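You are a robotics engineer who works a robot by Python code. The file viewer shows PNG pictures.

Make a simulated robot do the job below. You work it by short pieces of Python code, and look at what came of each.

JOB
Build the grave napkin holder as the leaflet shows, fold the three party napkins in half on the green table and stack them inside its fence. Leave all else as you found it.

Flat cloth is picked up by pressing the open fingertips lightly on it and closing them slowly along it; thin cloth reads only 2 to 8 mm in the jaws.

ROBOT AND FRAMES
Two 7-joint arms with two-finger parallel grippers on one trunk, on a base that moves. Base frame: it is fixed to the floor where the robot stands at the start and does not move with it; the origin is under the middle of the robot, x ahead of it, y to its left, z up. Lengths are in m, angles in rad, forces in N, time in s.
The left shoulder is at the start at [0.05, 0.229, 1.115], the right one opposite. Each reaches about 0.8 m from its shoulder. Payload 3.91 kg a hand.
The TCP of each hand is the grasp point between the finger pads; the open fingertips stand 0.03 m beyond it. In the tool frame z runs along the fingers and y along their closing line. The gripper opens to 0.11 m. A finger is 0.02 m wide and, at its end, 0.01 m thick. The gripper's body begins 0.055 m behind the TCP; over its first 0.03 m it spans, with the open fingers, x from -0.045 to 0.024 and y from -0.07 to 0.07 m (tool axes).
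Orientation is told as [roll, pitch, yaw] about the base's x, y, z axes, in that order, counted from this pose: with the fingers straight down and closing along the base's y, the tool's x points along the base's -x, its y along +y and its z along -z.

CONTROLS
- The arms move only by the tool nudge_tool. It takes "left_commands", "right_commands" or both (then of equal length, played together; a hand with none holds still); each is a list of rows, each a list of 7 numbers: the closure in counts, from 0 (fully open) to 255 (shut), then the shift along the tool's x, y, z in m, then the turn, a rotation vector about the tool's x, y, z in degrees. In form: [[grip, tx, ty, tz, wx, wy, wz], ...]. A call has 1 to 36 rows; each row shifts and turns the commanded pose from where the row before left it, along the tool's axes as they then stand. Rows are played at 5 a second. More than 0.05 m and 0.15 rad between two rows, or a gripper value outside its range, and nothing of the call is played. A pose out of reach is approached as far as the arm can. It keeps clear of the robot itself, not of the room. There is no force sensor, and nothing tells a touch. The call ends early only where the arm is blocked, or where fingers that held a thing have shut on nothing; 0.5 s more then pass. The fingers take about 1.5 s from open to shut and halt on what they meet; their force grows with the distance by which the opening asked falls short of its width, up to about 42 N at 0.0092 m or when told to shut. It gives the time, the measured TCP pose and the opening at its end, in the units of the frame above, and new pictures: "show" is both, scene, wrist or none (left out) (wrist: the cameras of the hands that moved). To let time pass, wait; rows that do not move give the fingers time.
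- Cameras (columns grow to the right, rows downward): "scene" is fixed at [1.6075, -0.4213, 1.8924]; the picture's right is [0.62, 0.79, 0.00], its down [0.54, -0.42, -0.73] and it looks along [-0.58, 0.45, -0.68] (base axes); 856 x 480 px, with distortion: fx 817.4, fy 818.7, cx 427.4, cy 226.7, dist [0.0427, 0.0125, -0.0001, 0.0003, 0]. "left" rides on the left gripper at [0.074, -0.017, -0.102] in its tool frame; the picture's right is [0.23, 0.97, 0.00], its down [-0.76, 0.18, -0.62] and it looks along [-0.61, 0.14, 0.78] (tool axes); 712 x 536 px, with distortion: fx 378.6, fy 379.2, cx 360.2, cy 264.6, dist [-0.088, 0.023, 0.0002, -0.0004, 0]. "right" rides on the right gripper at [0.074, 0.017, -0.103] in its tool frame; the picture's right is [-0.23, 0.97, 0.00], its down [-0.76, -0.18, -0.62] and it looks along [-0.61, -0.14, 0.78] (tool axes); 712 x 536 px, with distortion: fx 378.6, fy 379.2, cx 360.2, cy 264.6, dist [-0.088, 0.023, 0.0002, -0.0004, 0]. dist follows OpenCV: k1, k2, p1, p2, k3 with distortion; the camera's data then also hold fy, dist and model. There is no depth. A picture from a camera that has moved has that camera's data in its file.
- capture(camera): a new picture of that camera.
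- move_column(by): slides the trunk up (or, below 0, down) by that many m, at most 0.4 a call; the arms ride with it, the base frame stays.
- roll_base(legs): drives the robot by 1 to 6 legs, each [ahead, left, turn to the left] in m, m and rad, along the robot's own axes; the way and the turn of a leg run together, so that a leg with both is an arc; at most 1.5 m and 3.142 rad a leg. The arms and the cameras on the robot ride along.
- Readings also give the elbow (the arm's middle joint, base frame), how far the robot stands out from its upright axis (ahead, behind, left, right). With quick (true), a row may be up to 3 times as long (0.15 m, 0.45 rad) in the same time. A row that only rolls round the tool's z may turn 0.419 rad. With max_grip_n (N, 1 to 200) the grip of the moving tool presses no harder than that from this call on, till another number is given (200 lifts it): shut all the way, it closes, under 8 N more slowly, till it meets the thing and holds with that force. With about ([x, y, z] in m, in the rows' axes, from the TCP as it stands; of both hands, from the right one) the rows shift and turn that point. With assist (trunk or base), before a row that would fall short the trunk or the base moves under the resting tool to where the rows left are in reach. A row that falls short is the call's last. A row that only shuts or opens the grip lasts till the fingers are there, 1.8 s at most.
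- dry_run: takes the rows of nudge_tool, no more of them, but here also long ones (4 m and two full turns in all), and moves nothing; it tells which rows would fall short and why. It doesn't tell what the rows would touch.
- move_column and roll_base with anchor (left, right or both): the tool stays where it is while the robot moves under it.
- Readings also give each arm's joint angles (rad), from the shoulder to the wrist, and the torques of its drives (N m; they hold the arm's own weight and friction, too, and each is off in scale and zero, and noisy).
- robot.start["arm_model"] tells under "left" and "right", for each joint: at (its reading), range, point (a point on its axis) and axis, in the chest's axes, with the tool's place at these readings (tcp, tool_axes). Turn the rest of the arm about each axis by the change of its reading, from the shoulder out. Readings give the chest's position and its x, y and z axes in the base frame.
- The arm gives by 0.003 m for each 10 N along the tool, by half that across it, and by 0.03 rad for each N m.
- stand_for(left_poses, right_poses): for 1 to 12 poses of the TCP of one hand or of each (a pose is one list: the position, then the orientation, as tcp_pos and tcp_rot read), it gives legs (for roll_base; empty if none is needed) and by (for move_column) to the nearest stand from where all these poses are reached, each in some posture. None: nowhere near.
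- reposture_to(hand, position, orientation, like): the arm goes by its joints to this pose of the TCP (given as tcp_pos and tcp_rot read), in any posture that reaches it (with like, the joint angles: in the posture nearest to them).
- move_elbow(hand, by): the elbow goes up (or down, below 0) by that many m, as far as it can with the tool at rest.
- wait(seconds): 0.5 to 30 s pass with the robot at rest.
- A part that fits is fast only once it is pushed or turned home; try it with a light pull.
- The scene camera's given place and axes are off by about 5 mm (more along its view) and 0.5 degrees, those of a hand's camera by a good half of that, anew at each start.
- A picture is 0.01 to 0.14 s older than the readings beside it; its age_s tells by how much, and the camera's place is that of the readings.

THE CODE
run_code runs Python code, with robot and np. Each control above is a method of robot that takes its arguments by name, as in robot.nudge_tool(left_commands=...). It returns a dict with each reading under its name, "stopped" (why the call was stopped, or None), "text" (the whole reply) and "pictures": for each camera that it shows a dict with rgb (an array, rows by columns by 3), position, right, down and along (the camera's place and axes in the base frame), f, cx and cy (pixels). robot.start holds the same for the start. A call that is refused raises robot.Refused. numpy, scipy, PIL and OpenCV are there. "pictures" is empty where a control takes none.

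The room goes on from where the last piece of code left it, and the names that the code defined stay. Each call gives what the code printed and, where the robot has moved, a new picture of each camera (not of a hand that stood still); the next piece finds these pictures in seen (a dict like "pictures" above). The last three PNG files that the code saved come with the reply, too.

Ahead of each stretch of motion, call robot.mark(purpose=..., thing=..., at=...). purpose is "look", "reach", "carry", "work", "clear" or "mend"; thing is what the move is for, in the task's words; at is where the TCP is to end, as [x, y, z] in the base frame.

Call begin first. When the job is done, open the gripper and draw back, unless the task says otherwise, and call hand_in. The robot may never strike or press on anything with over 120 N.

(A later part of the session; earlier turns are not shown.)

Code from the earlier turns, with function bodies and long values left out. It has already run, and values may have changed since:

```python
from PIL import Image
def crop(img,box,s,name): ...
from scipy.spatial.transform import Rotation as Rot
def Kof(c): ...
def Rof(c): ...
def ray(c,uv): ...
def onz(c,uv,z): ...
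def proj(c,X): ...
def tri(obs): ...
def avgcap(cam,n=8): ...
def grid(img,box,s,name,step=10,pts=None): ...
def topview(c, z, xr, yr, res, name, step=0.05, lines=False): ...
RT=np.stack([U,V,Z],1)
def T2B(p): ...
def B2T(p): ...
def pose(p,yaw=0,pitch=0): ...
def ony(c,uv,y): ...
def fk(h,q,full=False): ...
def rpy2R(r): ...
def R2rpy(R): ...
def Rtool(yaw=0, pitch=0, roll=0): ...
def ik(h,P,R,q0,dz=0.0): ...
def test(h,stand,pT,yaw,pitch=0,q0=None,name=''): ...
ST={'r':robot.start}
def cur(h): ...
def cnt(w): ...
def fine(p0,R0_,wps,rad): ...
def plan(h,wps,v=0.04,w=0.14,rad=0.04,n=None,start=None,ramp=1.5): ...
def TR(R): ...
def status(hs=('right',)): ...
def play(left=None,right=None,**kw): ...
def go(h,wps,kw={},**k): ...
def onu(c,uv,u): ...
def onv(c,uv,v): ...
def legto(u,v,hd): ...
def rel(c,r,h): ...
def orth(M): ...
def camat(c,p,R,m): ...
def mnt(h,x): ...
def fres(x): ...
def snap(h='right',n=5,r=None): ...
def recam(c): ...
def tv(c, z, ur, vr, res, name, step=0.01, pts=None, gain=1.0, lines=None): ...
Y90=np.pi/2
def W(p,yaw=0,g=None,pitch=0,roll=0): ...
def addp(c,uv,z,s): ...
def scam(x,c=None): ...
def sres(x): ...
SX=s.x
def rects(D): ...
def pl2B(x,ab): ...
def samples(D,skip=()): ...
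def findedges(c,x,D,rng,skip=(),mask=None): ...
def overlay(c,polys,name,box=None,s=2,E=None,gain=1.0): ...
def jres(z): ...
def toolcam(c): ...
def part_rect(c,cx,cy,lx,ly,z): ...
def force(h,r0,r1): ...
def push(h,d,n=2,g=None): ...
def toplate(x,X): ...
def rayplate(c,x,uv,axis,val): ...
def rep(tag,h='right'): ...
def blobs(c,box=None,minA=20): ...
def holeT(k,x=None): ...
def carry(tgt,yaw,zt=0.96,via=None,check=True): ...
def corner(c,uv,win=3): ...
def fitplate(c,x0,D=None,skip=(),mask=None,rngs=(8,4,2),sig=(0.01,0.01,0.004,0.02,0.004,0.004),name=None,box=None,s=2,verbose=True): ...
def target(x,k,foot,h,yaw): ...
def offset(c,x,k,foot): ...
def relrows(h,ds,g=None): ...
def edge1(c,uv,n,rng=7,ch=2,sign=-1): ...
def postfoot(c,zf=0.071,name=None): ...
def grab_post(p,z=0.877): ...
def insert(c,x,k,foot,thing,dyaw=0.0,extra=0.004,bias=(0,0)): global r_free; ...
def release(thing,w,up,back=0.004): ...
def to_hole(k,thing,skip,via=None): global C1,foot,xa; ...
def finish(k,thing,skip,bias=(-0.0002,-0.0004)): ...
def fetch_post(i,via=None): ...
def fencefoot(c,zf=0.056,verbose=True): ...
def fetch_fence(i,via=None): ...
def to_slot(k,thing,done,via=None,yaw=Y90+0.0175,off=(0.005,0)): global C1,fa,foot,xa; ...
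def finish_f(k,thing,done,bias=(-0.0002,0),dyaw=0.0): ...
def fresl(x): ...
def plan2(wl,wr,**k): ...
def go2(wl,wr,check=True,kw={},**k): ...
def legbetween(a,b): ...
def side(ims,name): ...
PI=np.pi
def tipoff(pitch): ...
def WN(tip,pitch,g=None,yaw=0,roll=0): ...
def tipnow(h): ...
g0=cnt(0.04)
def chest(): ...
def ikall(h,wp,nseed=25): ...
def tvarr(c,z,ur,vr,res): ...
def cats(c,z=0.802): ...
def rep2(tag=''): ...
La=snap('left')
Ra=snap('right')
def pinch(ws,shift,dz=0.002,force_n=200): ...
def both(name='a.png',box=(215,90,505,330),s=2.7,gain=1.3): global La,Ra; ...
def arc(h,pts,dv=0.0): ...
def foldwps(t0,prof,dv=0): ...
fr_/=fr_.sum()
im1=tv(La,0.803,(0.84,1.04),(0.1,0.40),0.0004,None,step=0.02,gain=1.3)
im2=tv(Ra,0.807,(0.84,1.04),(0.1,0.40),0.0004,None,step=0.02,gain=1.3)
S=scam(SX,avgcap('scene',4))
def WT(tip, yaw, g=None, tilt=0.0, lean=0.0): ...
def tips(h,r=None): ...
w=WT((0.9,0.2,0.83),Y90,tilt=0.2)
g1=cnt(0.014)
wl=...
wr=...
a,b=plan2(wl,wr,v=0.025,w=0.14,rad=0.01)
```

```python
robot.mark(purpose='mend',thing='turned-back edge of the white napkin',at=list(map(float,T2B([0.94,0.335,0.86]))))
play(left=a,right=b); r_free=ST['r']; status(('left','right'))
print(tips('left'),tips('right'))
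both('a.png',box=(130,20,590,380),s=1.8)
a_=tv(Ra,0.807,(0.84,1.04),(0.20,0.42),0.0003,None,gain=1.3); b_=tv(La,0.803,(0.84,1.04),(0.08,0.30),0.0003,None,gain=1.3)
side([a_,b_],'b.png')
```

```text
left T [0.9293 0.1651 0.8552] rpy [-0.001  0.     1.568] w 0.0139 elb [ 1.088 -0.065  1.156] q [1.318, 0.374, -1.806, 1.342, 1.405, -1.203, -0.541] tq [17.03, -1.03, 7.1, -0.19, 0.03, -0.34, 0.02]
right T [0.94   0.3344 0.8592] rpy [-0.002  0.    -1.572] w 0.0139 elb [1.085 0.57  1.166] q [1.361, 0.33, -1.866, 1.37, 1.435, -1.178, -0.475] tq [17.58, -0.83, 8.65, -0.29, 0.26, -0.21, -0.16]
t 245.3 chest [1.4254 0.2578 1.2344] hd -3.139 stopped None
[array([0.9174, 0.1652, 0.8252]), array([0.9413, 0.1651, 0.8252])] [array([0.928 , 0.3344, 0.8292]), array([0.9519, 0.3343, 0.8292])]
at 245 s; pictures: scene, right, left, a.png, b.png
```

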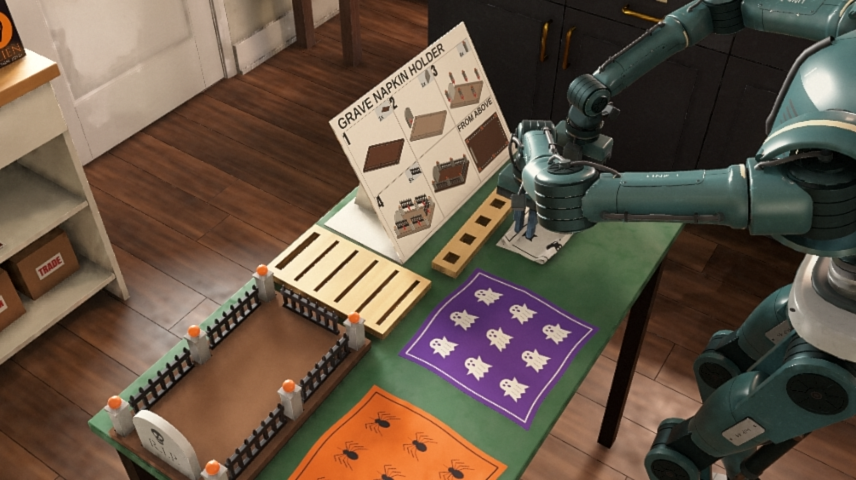

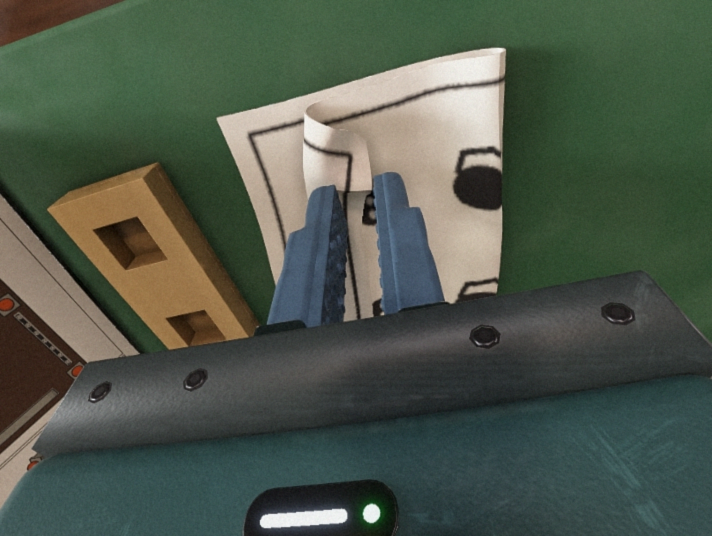

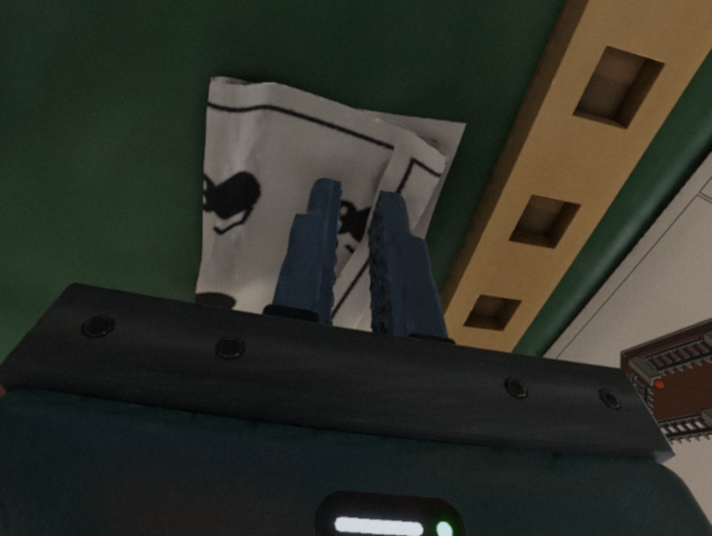

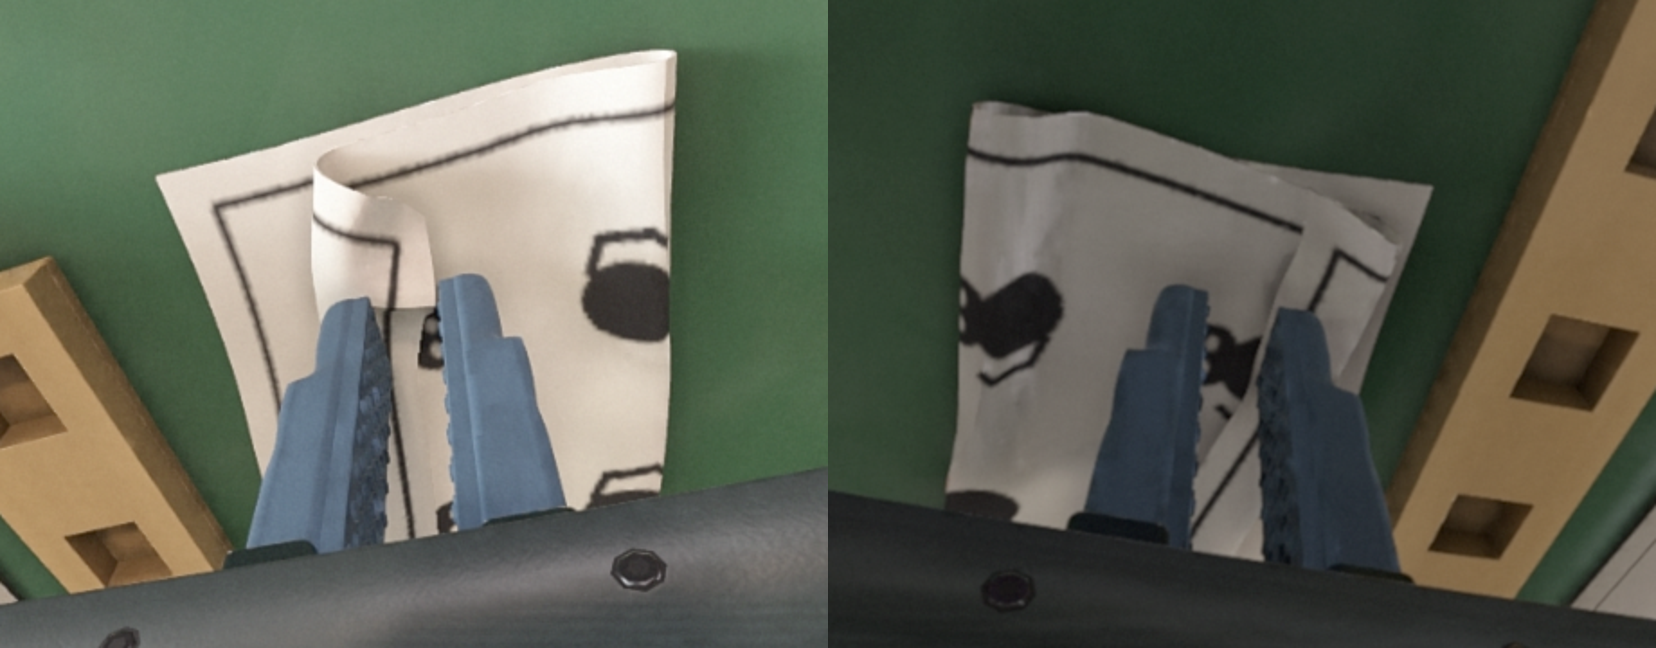

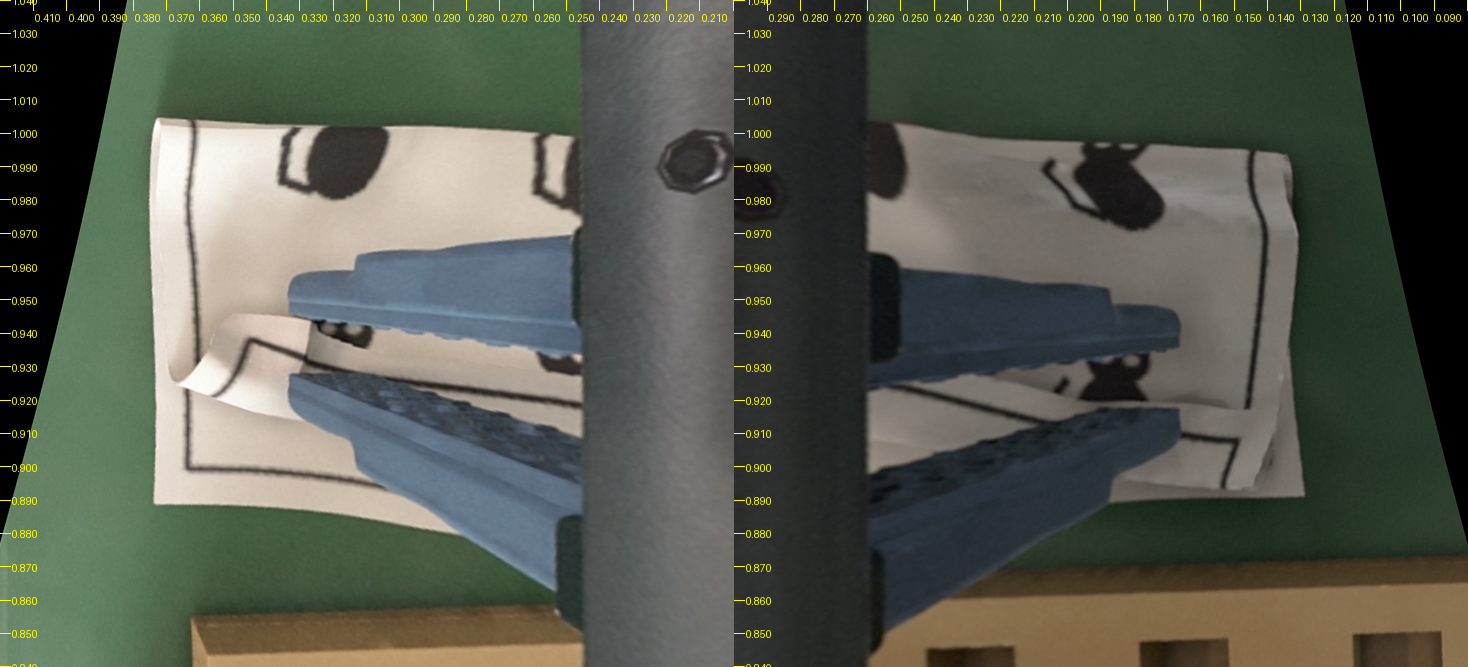

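```python
YW={'left':-PI/2,'right':PI/2}
def WR(h,rear,w,tilt,g=None):
    y=np.array([np.cos(tilt),0,np.sin(tilt)])
    return WT(np.array(rear)-(w/2+0.005)*y,YW[h],cnt(w) if g is None else g,tilt=tilt)
def rep3(tag=''):
    r=ST['r']
    for h in ('left','right'):
        f,b=tips(h); print(tag,h,'front',np.round(f,4),'rear',np.round(b,4),'F',np.round(force(h,r_free,r),1),'w',r[h+'_width'])
    print('  t',r['time'],r['stopped'])
wl=[WR('left',(0.940,0.165,0.812),0.014,-0.085),WR('left',(0.940,0.165,0.8005),0.014,-0.085)]
wr=[WR('right',(0.960,0.337,0.818),0.014,-0.085),WR('right',(0.960,0.337,0.805),0.014,-0.085)]
go2(wl,wr,v=0.008,w=0.08,rad=0.004); rep3('down')
both('a.png',box=(180,20,540,330),s=2.2)
```

```text
5 every row is in reach
down left front [0.9176 0.1648 0.8021] rear [0.9414 0.1649 0.8003] F [ 0.9 -1.1  1.5] w 0.0139
down right front [0.9358 0.3377 0.808 ] rear [0.9596 0.3376 0.806 ] F [-1.1 -1.7 -3.8] w 0.0139
  t 246.8 None
at 247 s; pictures: scene, right, left, a.png
```

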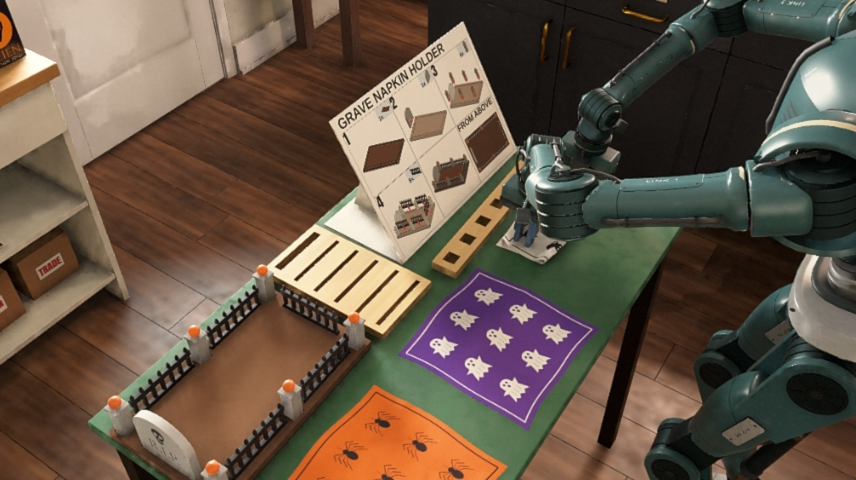

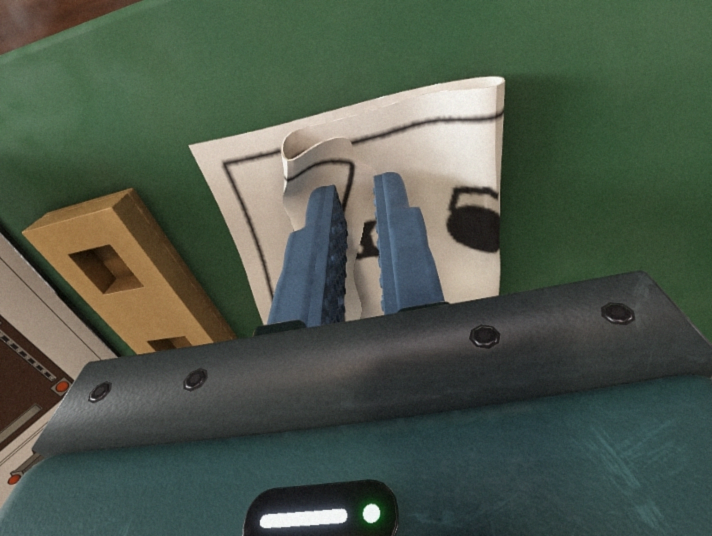

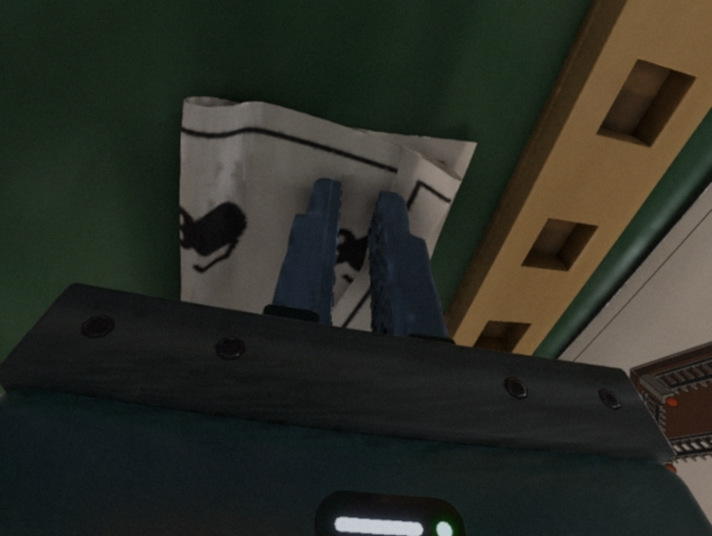

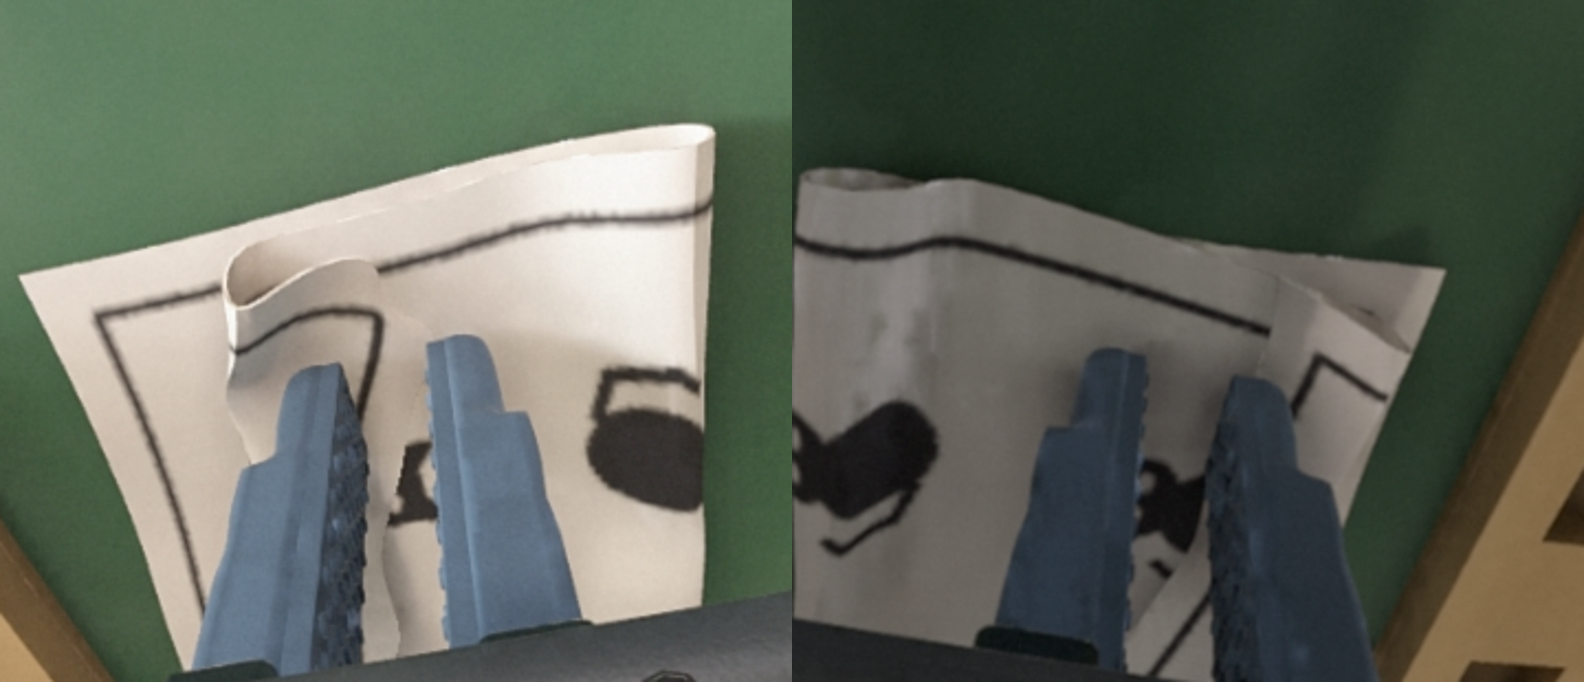

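```python
def rows_from(h,poses):
    p,r=cur(h); rows=[]
    for (pp,rr,g) in poses:
        rows.append([int(g)]+list(map(float,r.T@(pp-p)))+list(map(float,np.degrees(Rot.from_matrix(r.T@rr).as_rotvec())))); p,r=pp,rr
    return rows
def spread(h,w1,du,dh1,dz,n):
    f,b=tips(h); w0=ST['r'][h+'_width']; dh0=f[2]-b[2]; out=[]
    for k in range(n+1):
        s=k/n; w=w0+(w1-w0)*s; dh=dh0+(dh1-dh0)*s
        out.append(WR(h,b+np.array([du*s,0,dz]),w,-np.arcsin(dh/(w+0.01))))
    return rows_from(h,out)
a=spread('left',0.044,0.012,0.0015,-0.002,6); b=spread('right',0.044,0.0,0.0015,-0.0005,6)
print(robot.dry_run(left_commands=a,right_commands=b)['text'])
play(left=a,right=b); rep3('spread1')
both('a.png',box=(150,20,560,330),s=2.0)
```

```text
every row is in reach
spread1 left front [0.8994 0.1653 0.8006] rear [0.9533 0.165  0.7986] F [ 1.6 -2.5 -0.6] w 0.0439
spread1 right front [0.9069 0.3371 0.8072] rear [0.9611 0.3374 0.8056] F [-3.9 -1.5 -6.4] w 0.0442
  t 248.6 None
at 249 s; pictures: scene, right, left, a.png
```

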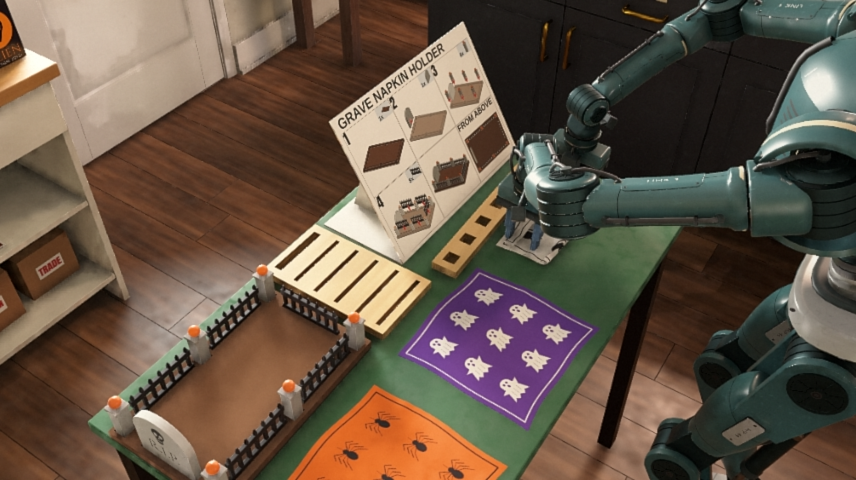

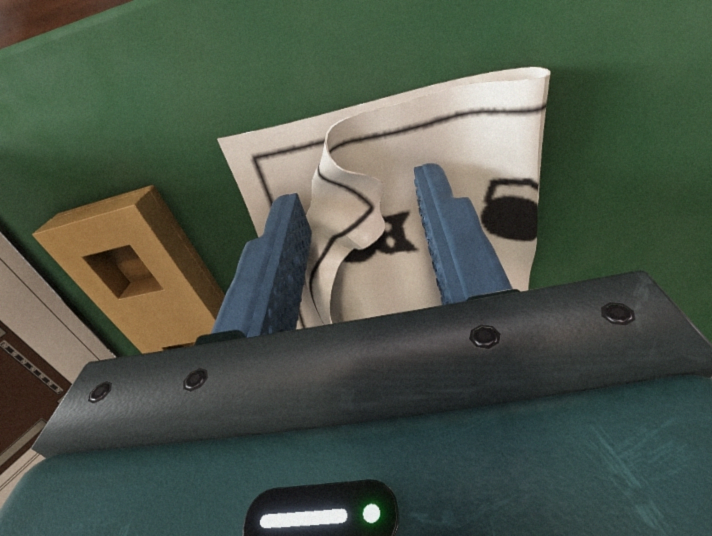

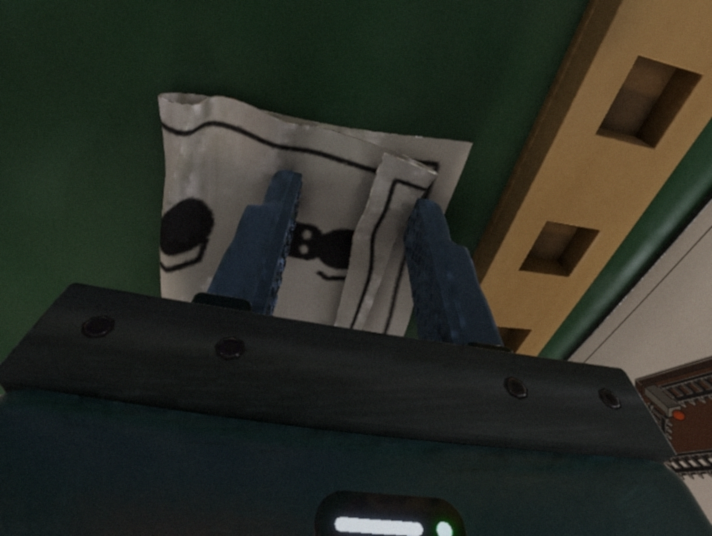

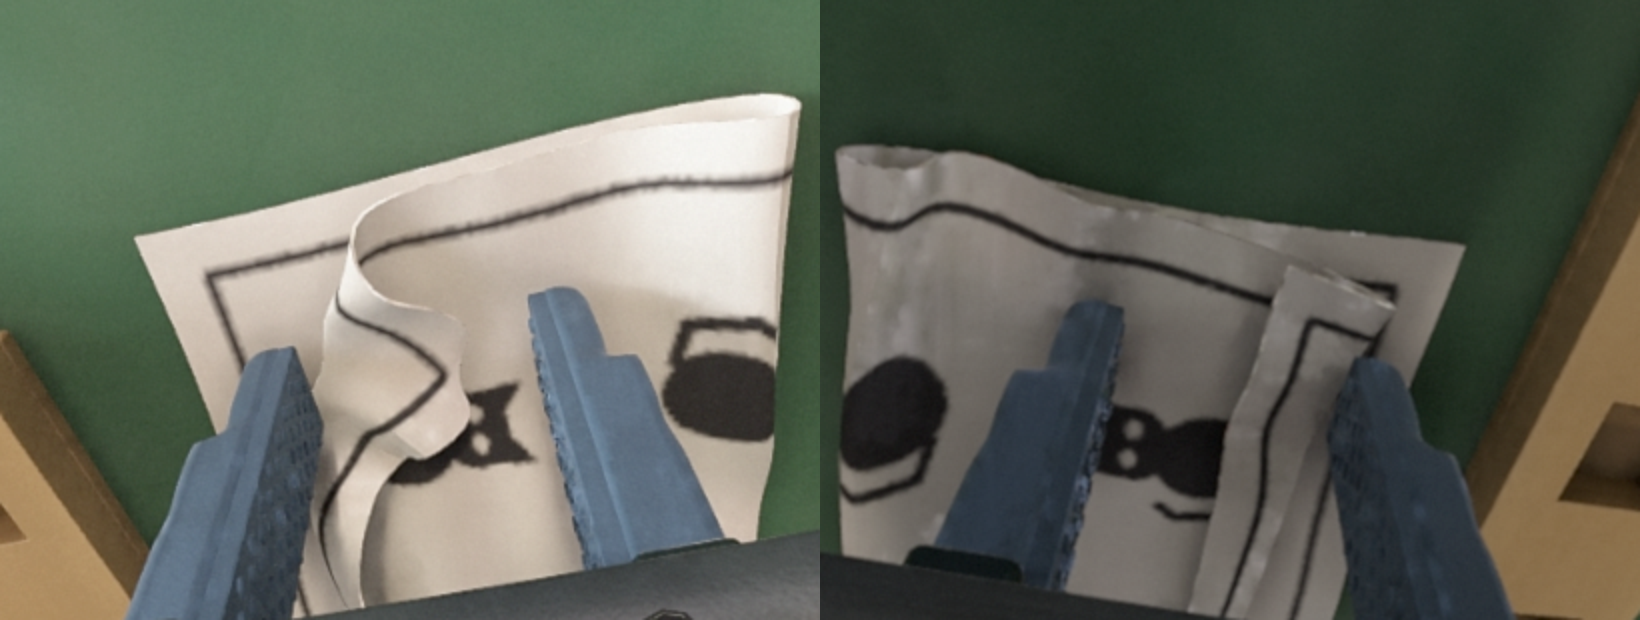

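```python
a_=tv(Ra,0.807,(0.84,1.04),(0.22,0.42),0.00028,None,gain=1.3); b_=tv(La,0.801,(0.84,1.04),(0.08,0.28),0.00028,None,gain=1.5)
side([a_,b_],'b.png')
S=scam(SX,avgcap('scene',6)); Image.fromarray(S['rgb']).crop((480,190,590,280)).resize((1100,900),Image.BICUBIC).save('c.png')
L8=snap('left',10); Image.fromarray(np.clip(255*(L8['rgb']/140.)**(1/1.1),0,255).astype(np.uint8)).crop((300,110,490,335)).resize((950,1125),Image.BICUBIC).save('a.png')
```

```text
at 249 s; pictures: b.png, c.png, a.png
```

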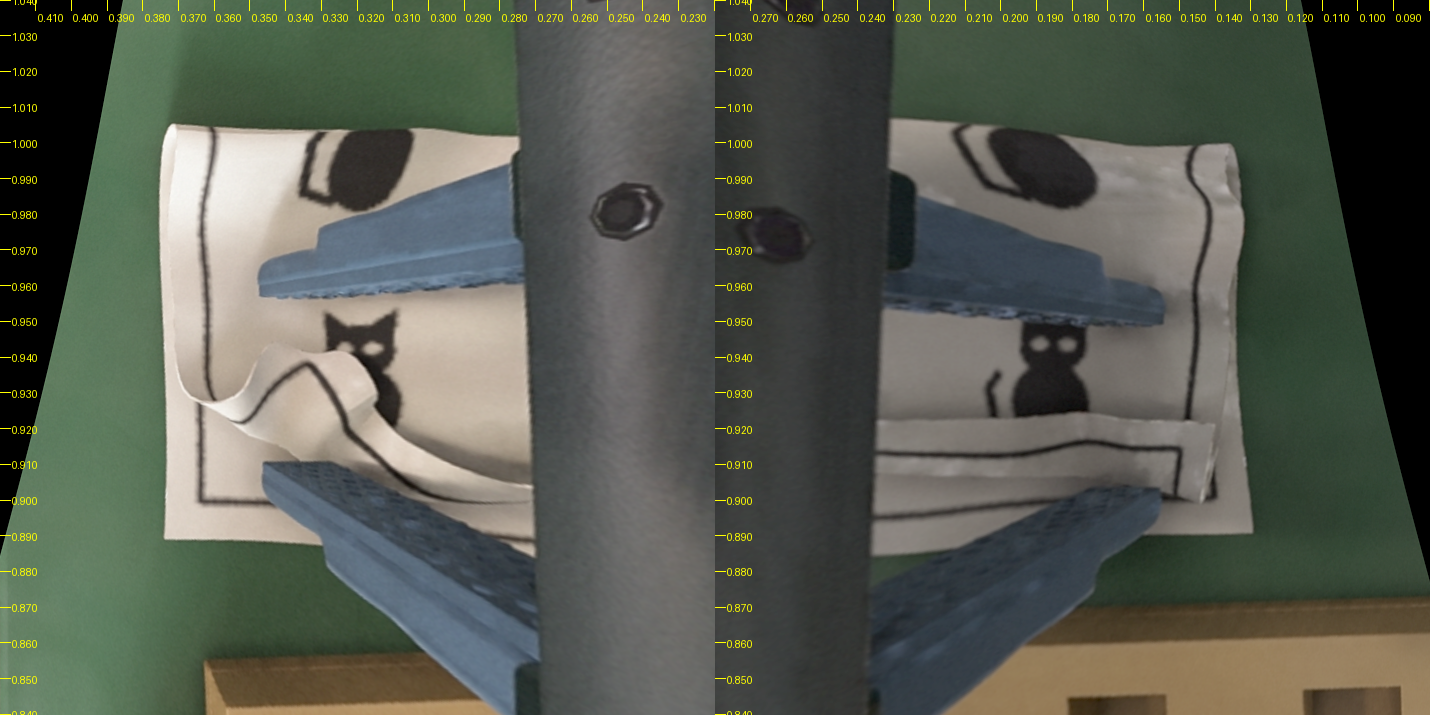

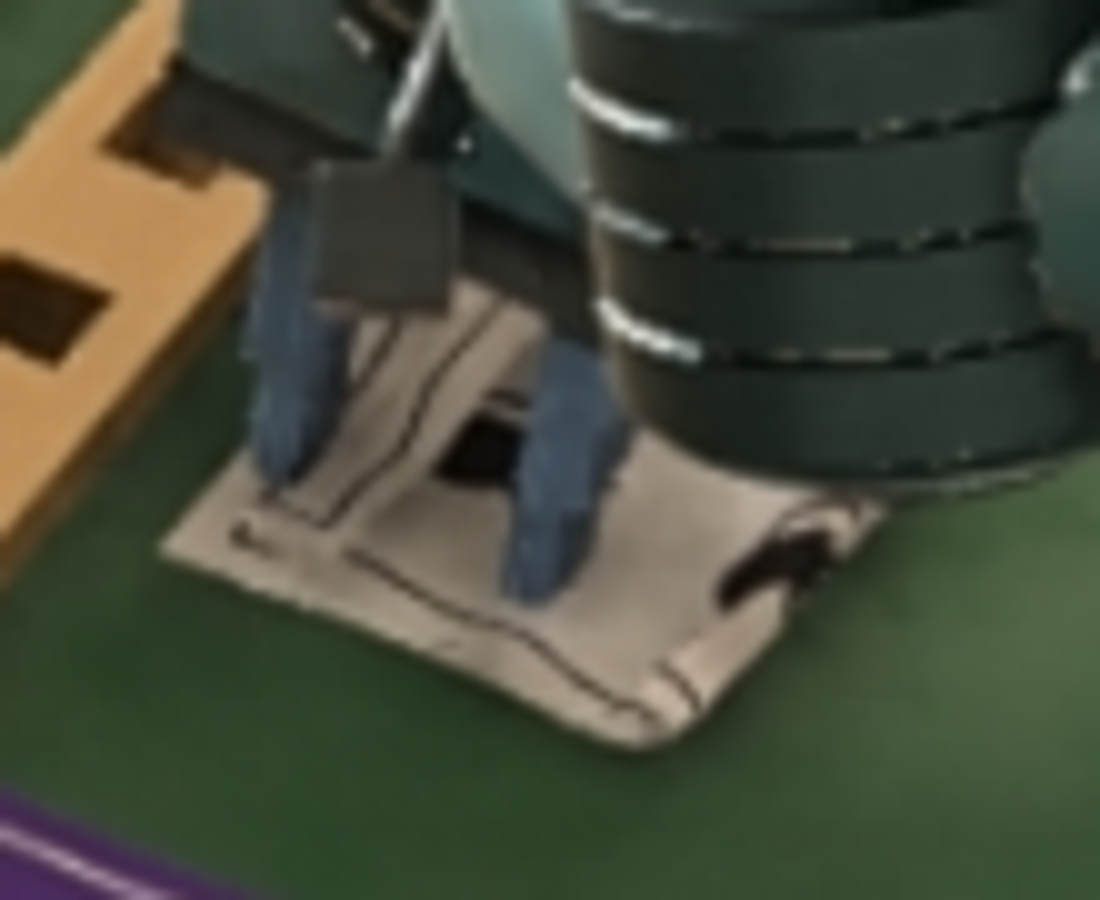

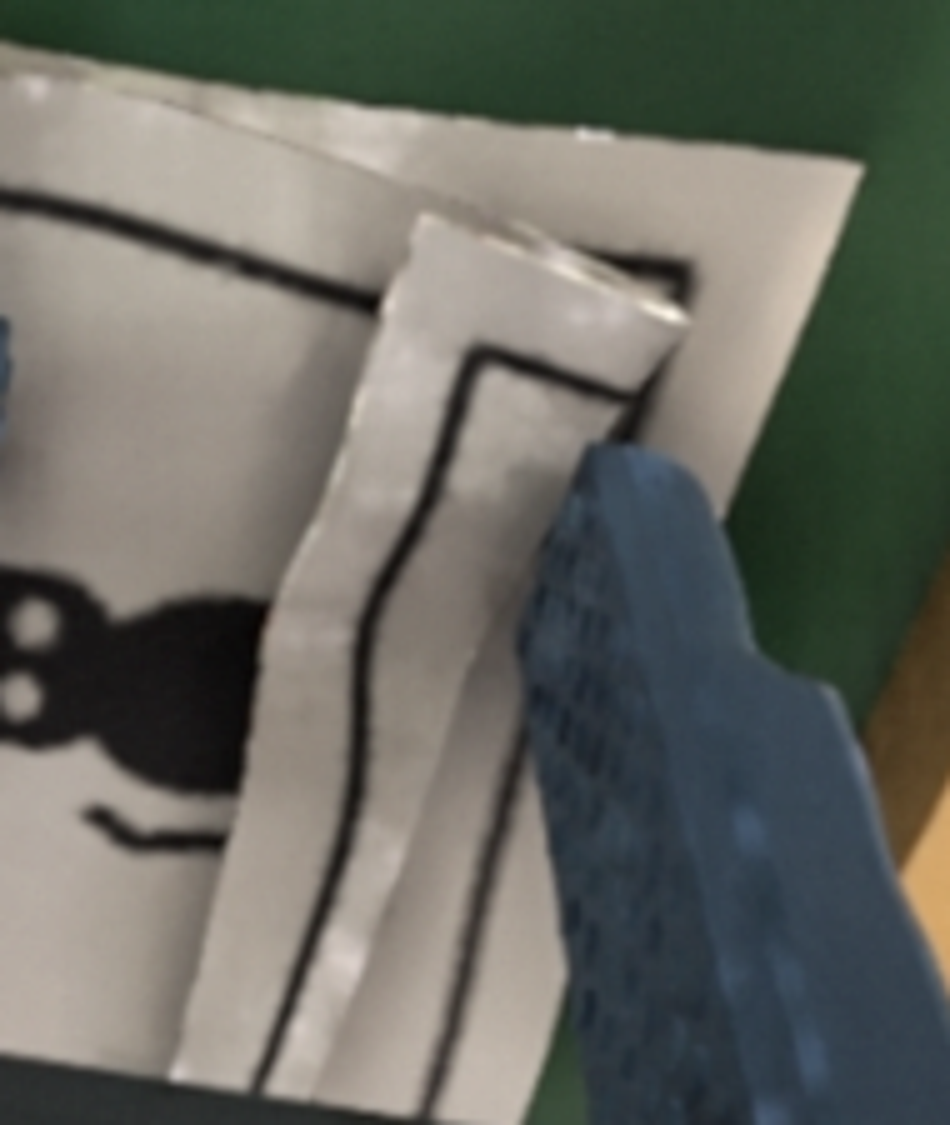

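```python
def hop(h,rear,zc,up,w1,dh,press):
    f,b=tips(h); w0=ST['r'][h+'_width']; t0=-np.arcsin((f[2]-b[2])/(w0+0.01)); t1=-np.arcsin(dh/(w1+0.01))
    rear=np.array(rear)
    return [WR(h,b+[0,0,up],w0,t0),WR(h,np.r_[rear,zc+up],w1,t1),WR(h,np.r_[rear,zc+up-0.006],w1,t1),WR(h,np.r_[rear,zc-press],w1,t1)]
# the commanded pose lies below the measured one by the present press (left ~0.3 mm, right ~1.6 mm)
def hoprows(h,rear,zc,up,w1,dh,press):
    f,b=tips(h); w0=ST['r'][h+'_width']; t0=-np.arcsin((f[2]-b[2])/(w0+0.01)); t1=-np.arcsin(dh/(w1+0.01)); rear=np.array(rear); out=[]
    zs=[0.35,0.8,1,1,1,0.85,0.5,0.2,0.0]; ss=[0,0,0.3,0.65,1,1,1,1,1]; gs=[0,0.2,0.6,1,1,1,1,1,1]
    for z,s,g in zip(zs,ss,gs):
        xy=b[:2]+(rear-b[:2])*s; w=w0+(w1-w0)*s
        out.append(WR(h,np.r_[xy,zc-press+z*(up+press)],w,t0+(t1-t0)*s))
    return rows_from(h,out)
a=hoprows('left',(0.957,0.172),0.7986,0.014,0.014,0.0005,0.0015); b=hoprows('right',(0.976,0.335),0.806,0.032,0.014,0.0005,0.0003)
print(robot.dry_run(left_commands=a,right_commands=b)['text'])
play(left=a,right=b); rep3('hop')
both('a.png',box=(150,20,560,330),s=2.0)
```

```text
every row is in reach
hop left front [0.9317 0.1718 0.7987] rear [0.9559 0.1719 0.7983] F [ 0.6  0.7 -5.6] w 0.0142
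hop right front [0.9514 0.335  0.8063] rear [0.9749 0.3349 0.8057] F [-3.5 -3.6 -5.8] w 0.0135
  t 250.7 None
at 251 s; pictures: scene, right, left, a.png
```

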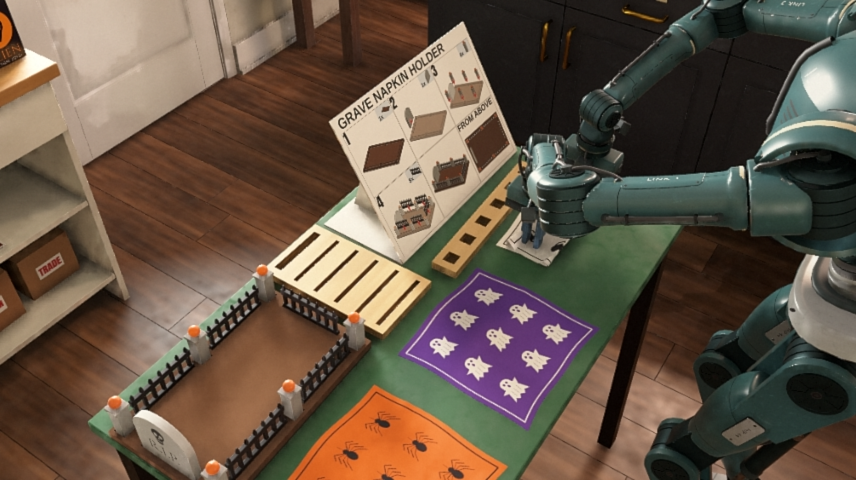

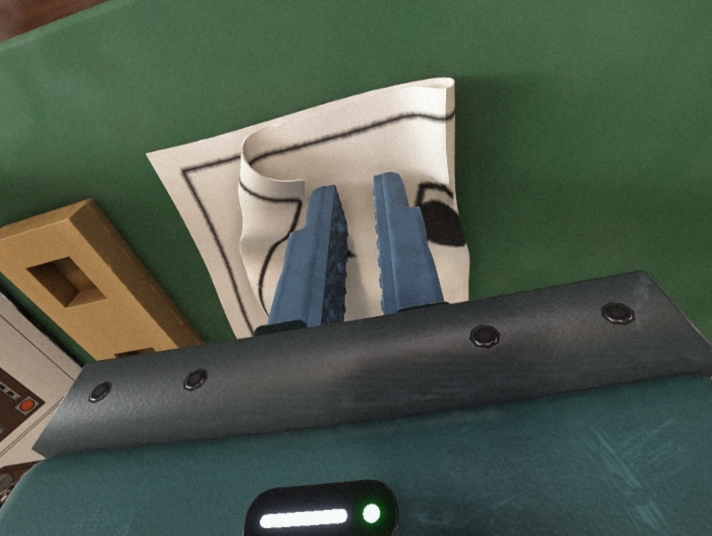

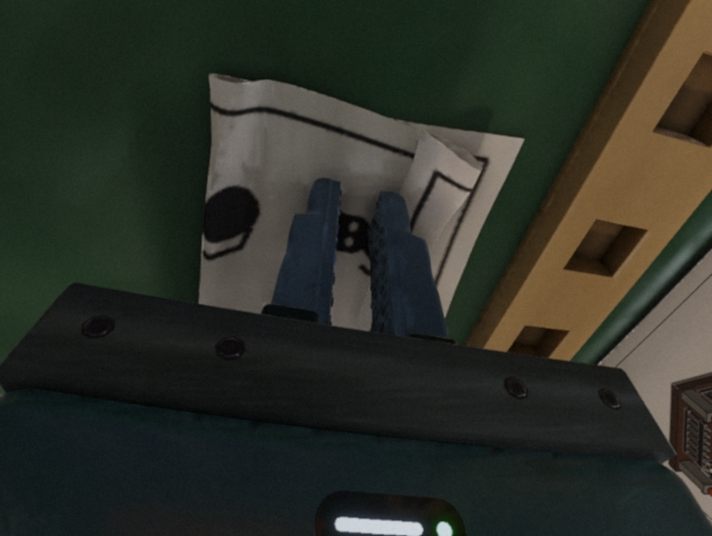

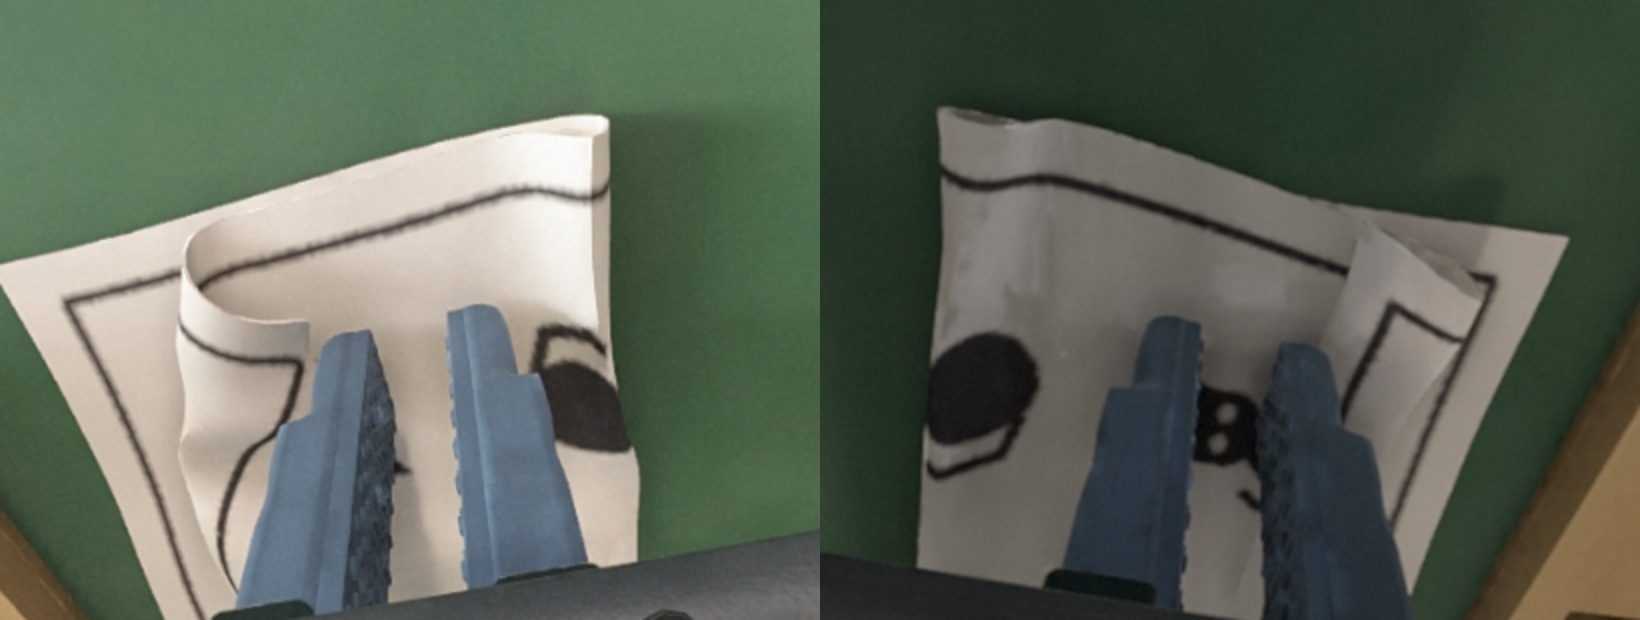

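```python
a=spread('left',0.042,0.002,0.0005,0,7); b=spread('right',0.056,0.0,0.0006,0,7)
print(robot.dry_run(left_commands=a,right_commands=b)['text'])
play(left=a,right=b); rep3('spread2')
both('a.png',box=(150,20,560,330),s=2.0)
```

```text
every row is in reach
spread2 left front [0.9074 0.1723 0.7988] rear [0.959  0.1724 0.7984] F [ 0.3 -1.1 -3. ] w 0.0416
spread2 right front [0.9092 0.3347 0.8064] rear [0.9753 0.335  0.8058] F [-2.2 -1.9 -4.9] w 0.0561
  t 252.9 None
at 253 s; pictures: scene, right, left, a.png
```

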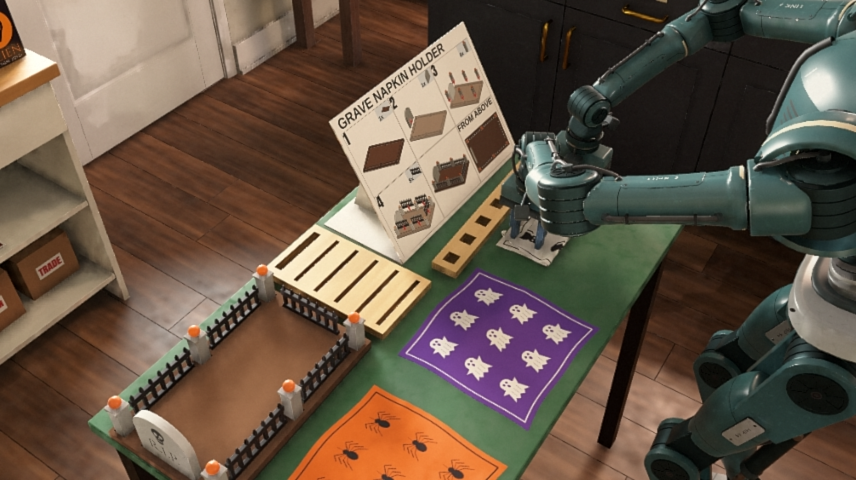

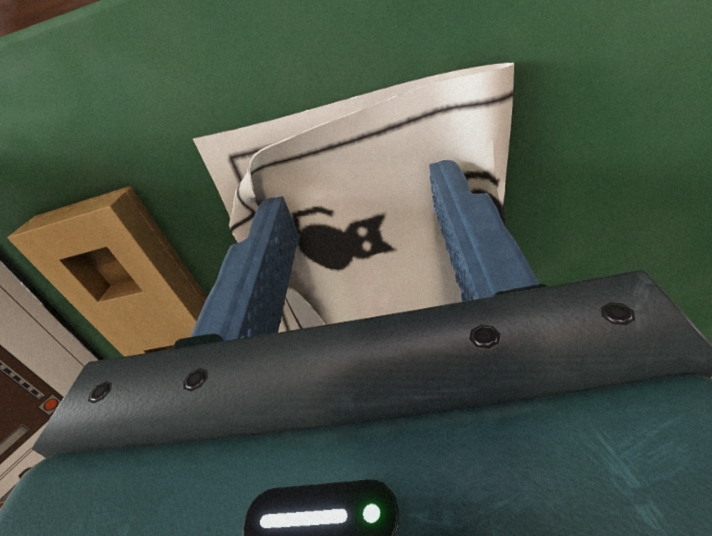

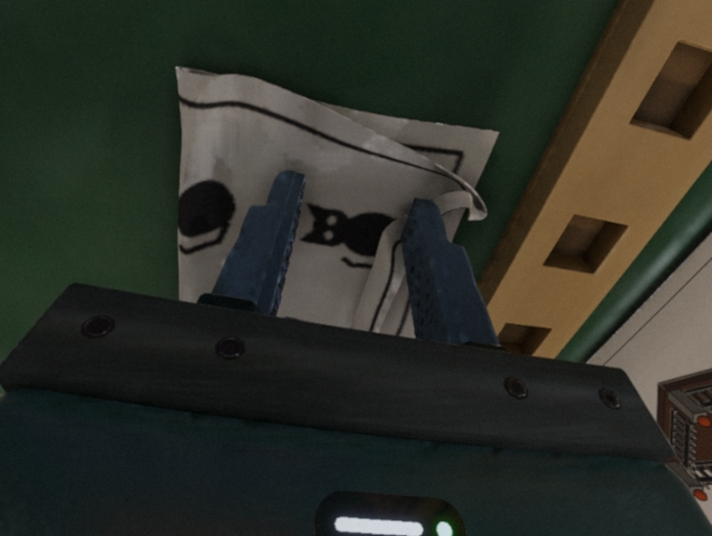

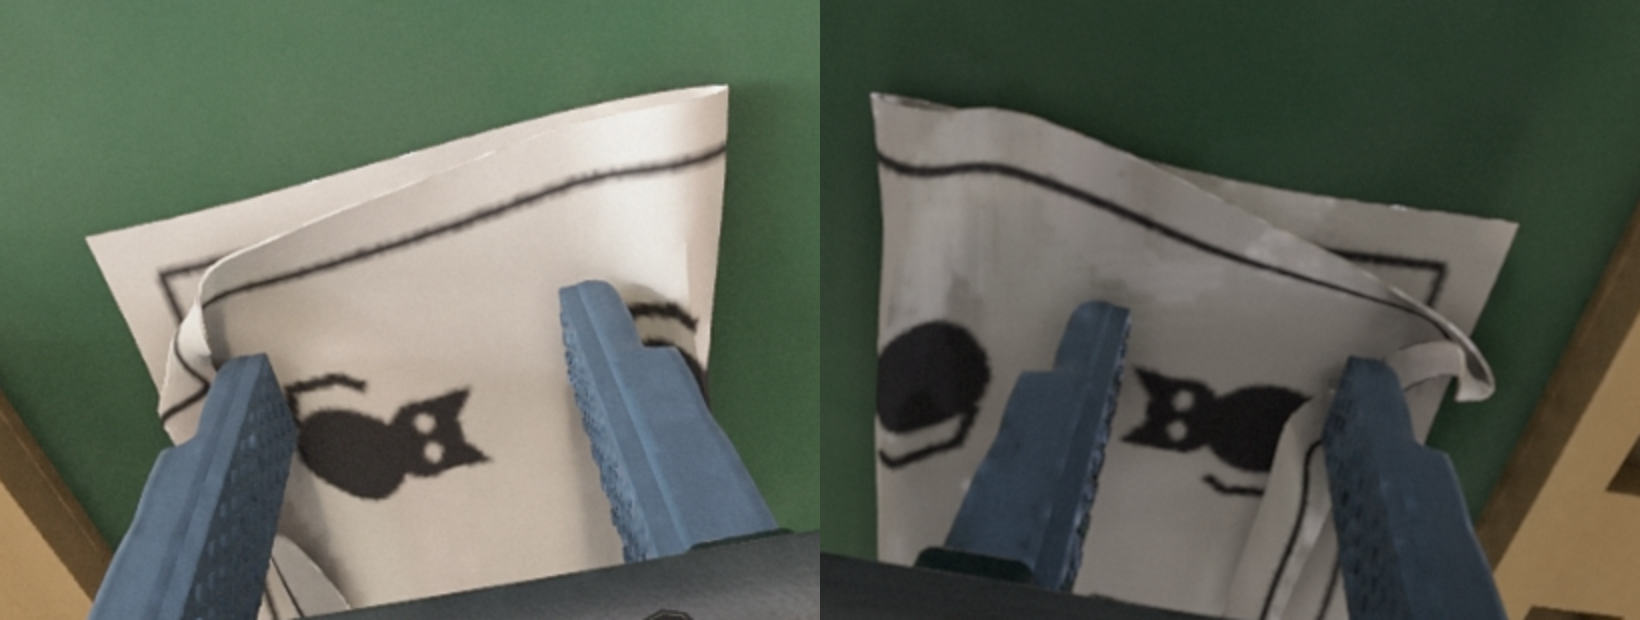

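```python
a=spread('left',0.066,0.005,0.0005,0,6); b=spread('right',0.086,0.001,0.0006,0,6)
print(robot.dry_run(left_commands=a,right_commands=b)['text'])
play(left=a,right=b); rep3('spread3')
both('a.png',box=(130,20,580,350),s=1.85)
a_=tv(Ra,0.807,(0.84,1.04),(0.22,0.42),0.00028,None,gain=1.3); b_=tv(La,0.801,(0.84,1.04),(0.08,0.28),0.00028,None,gain=1.5)
side([a_,b_],'b.png')
```

```text
every row is in reach
spread3 left front [0.8886 0.1726 0.7989] rear [0.9643 0.1725 0.7985] F [ 1.3 -2.2 -0.7] w 0.0657
spread3 right front [0.8802 0.3355 0.8064] rear [0.9763 0.3352 0.8058] F [-4.2 -3.1 -5.9] w 0.0861
  t 254.8 None
at 255 s; pictures: scene, right, left, a.png, b.png
```

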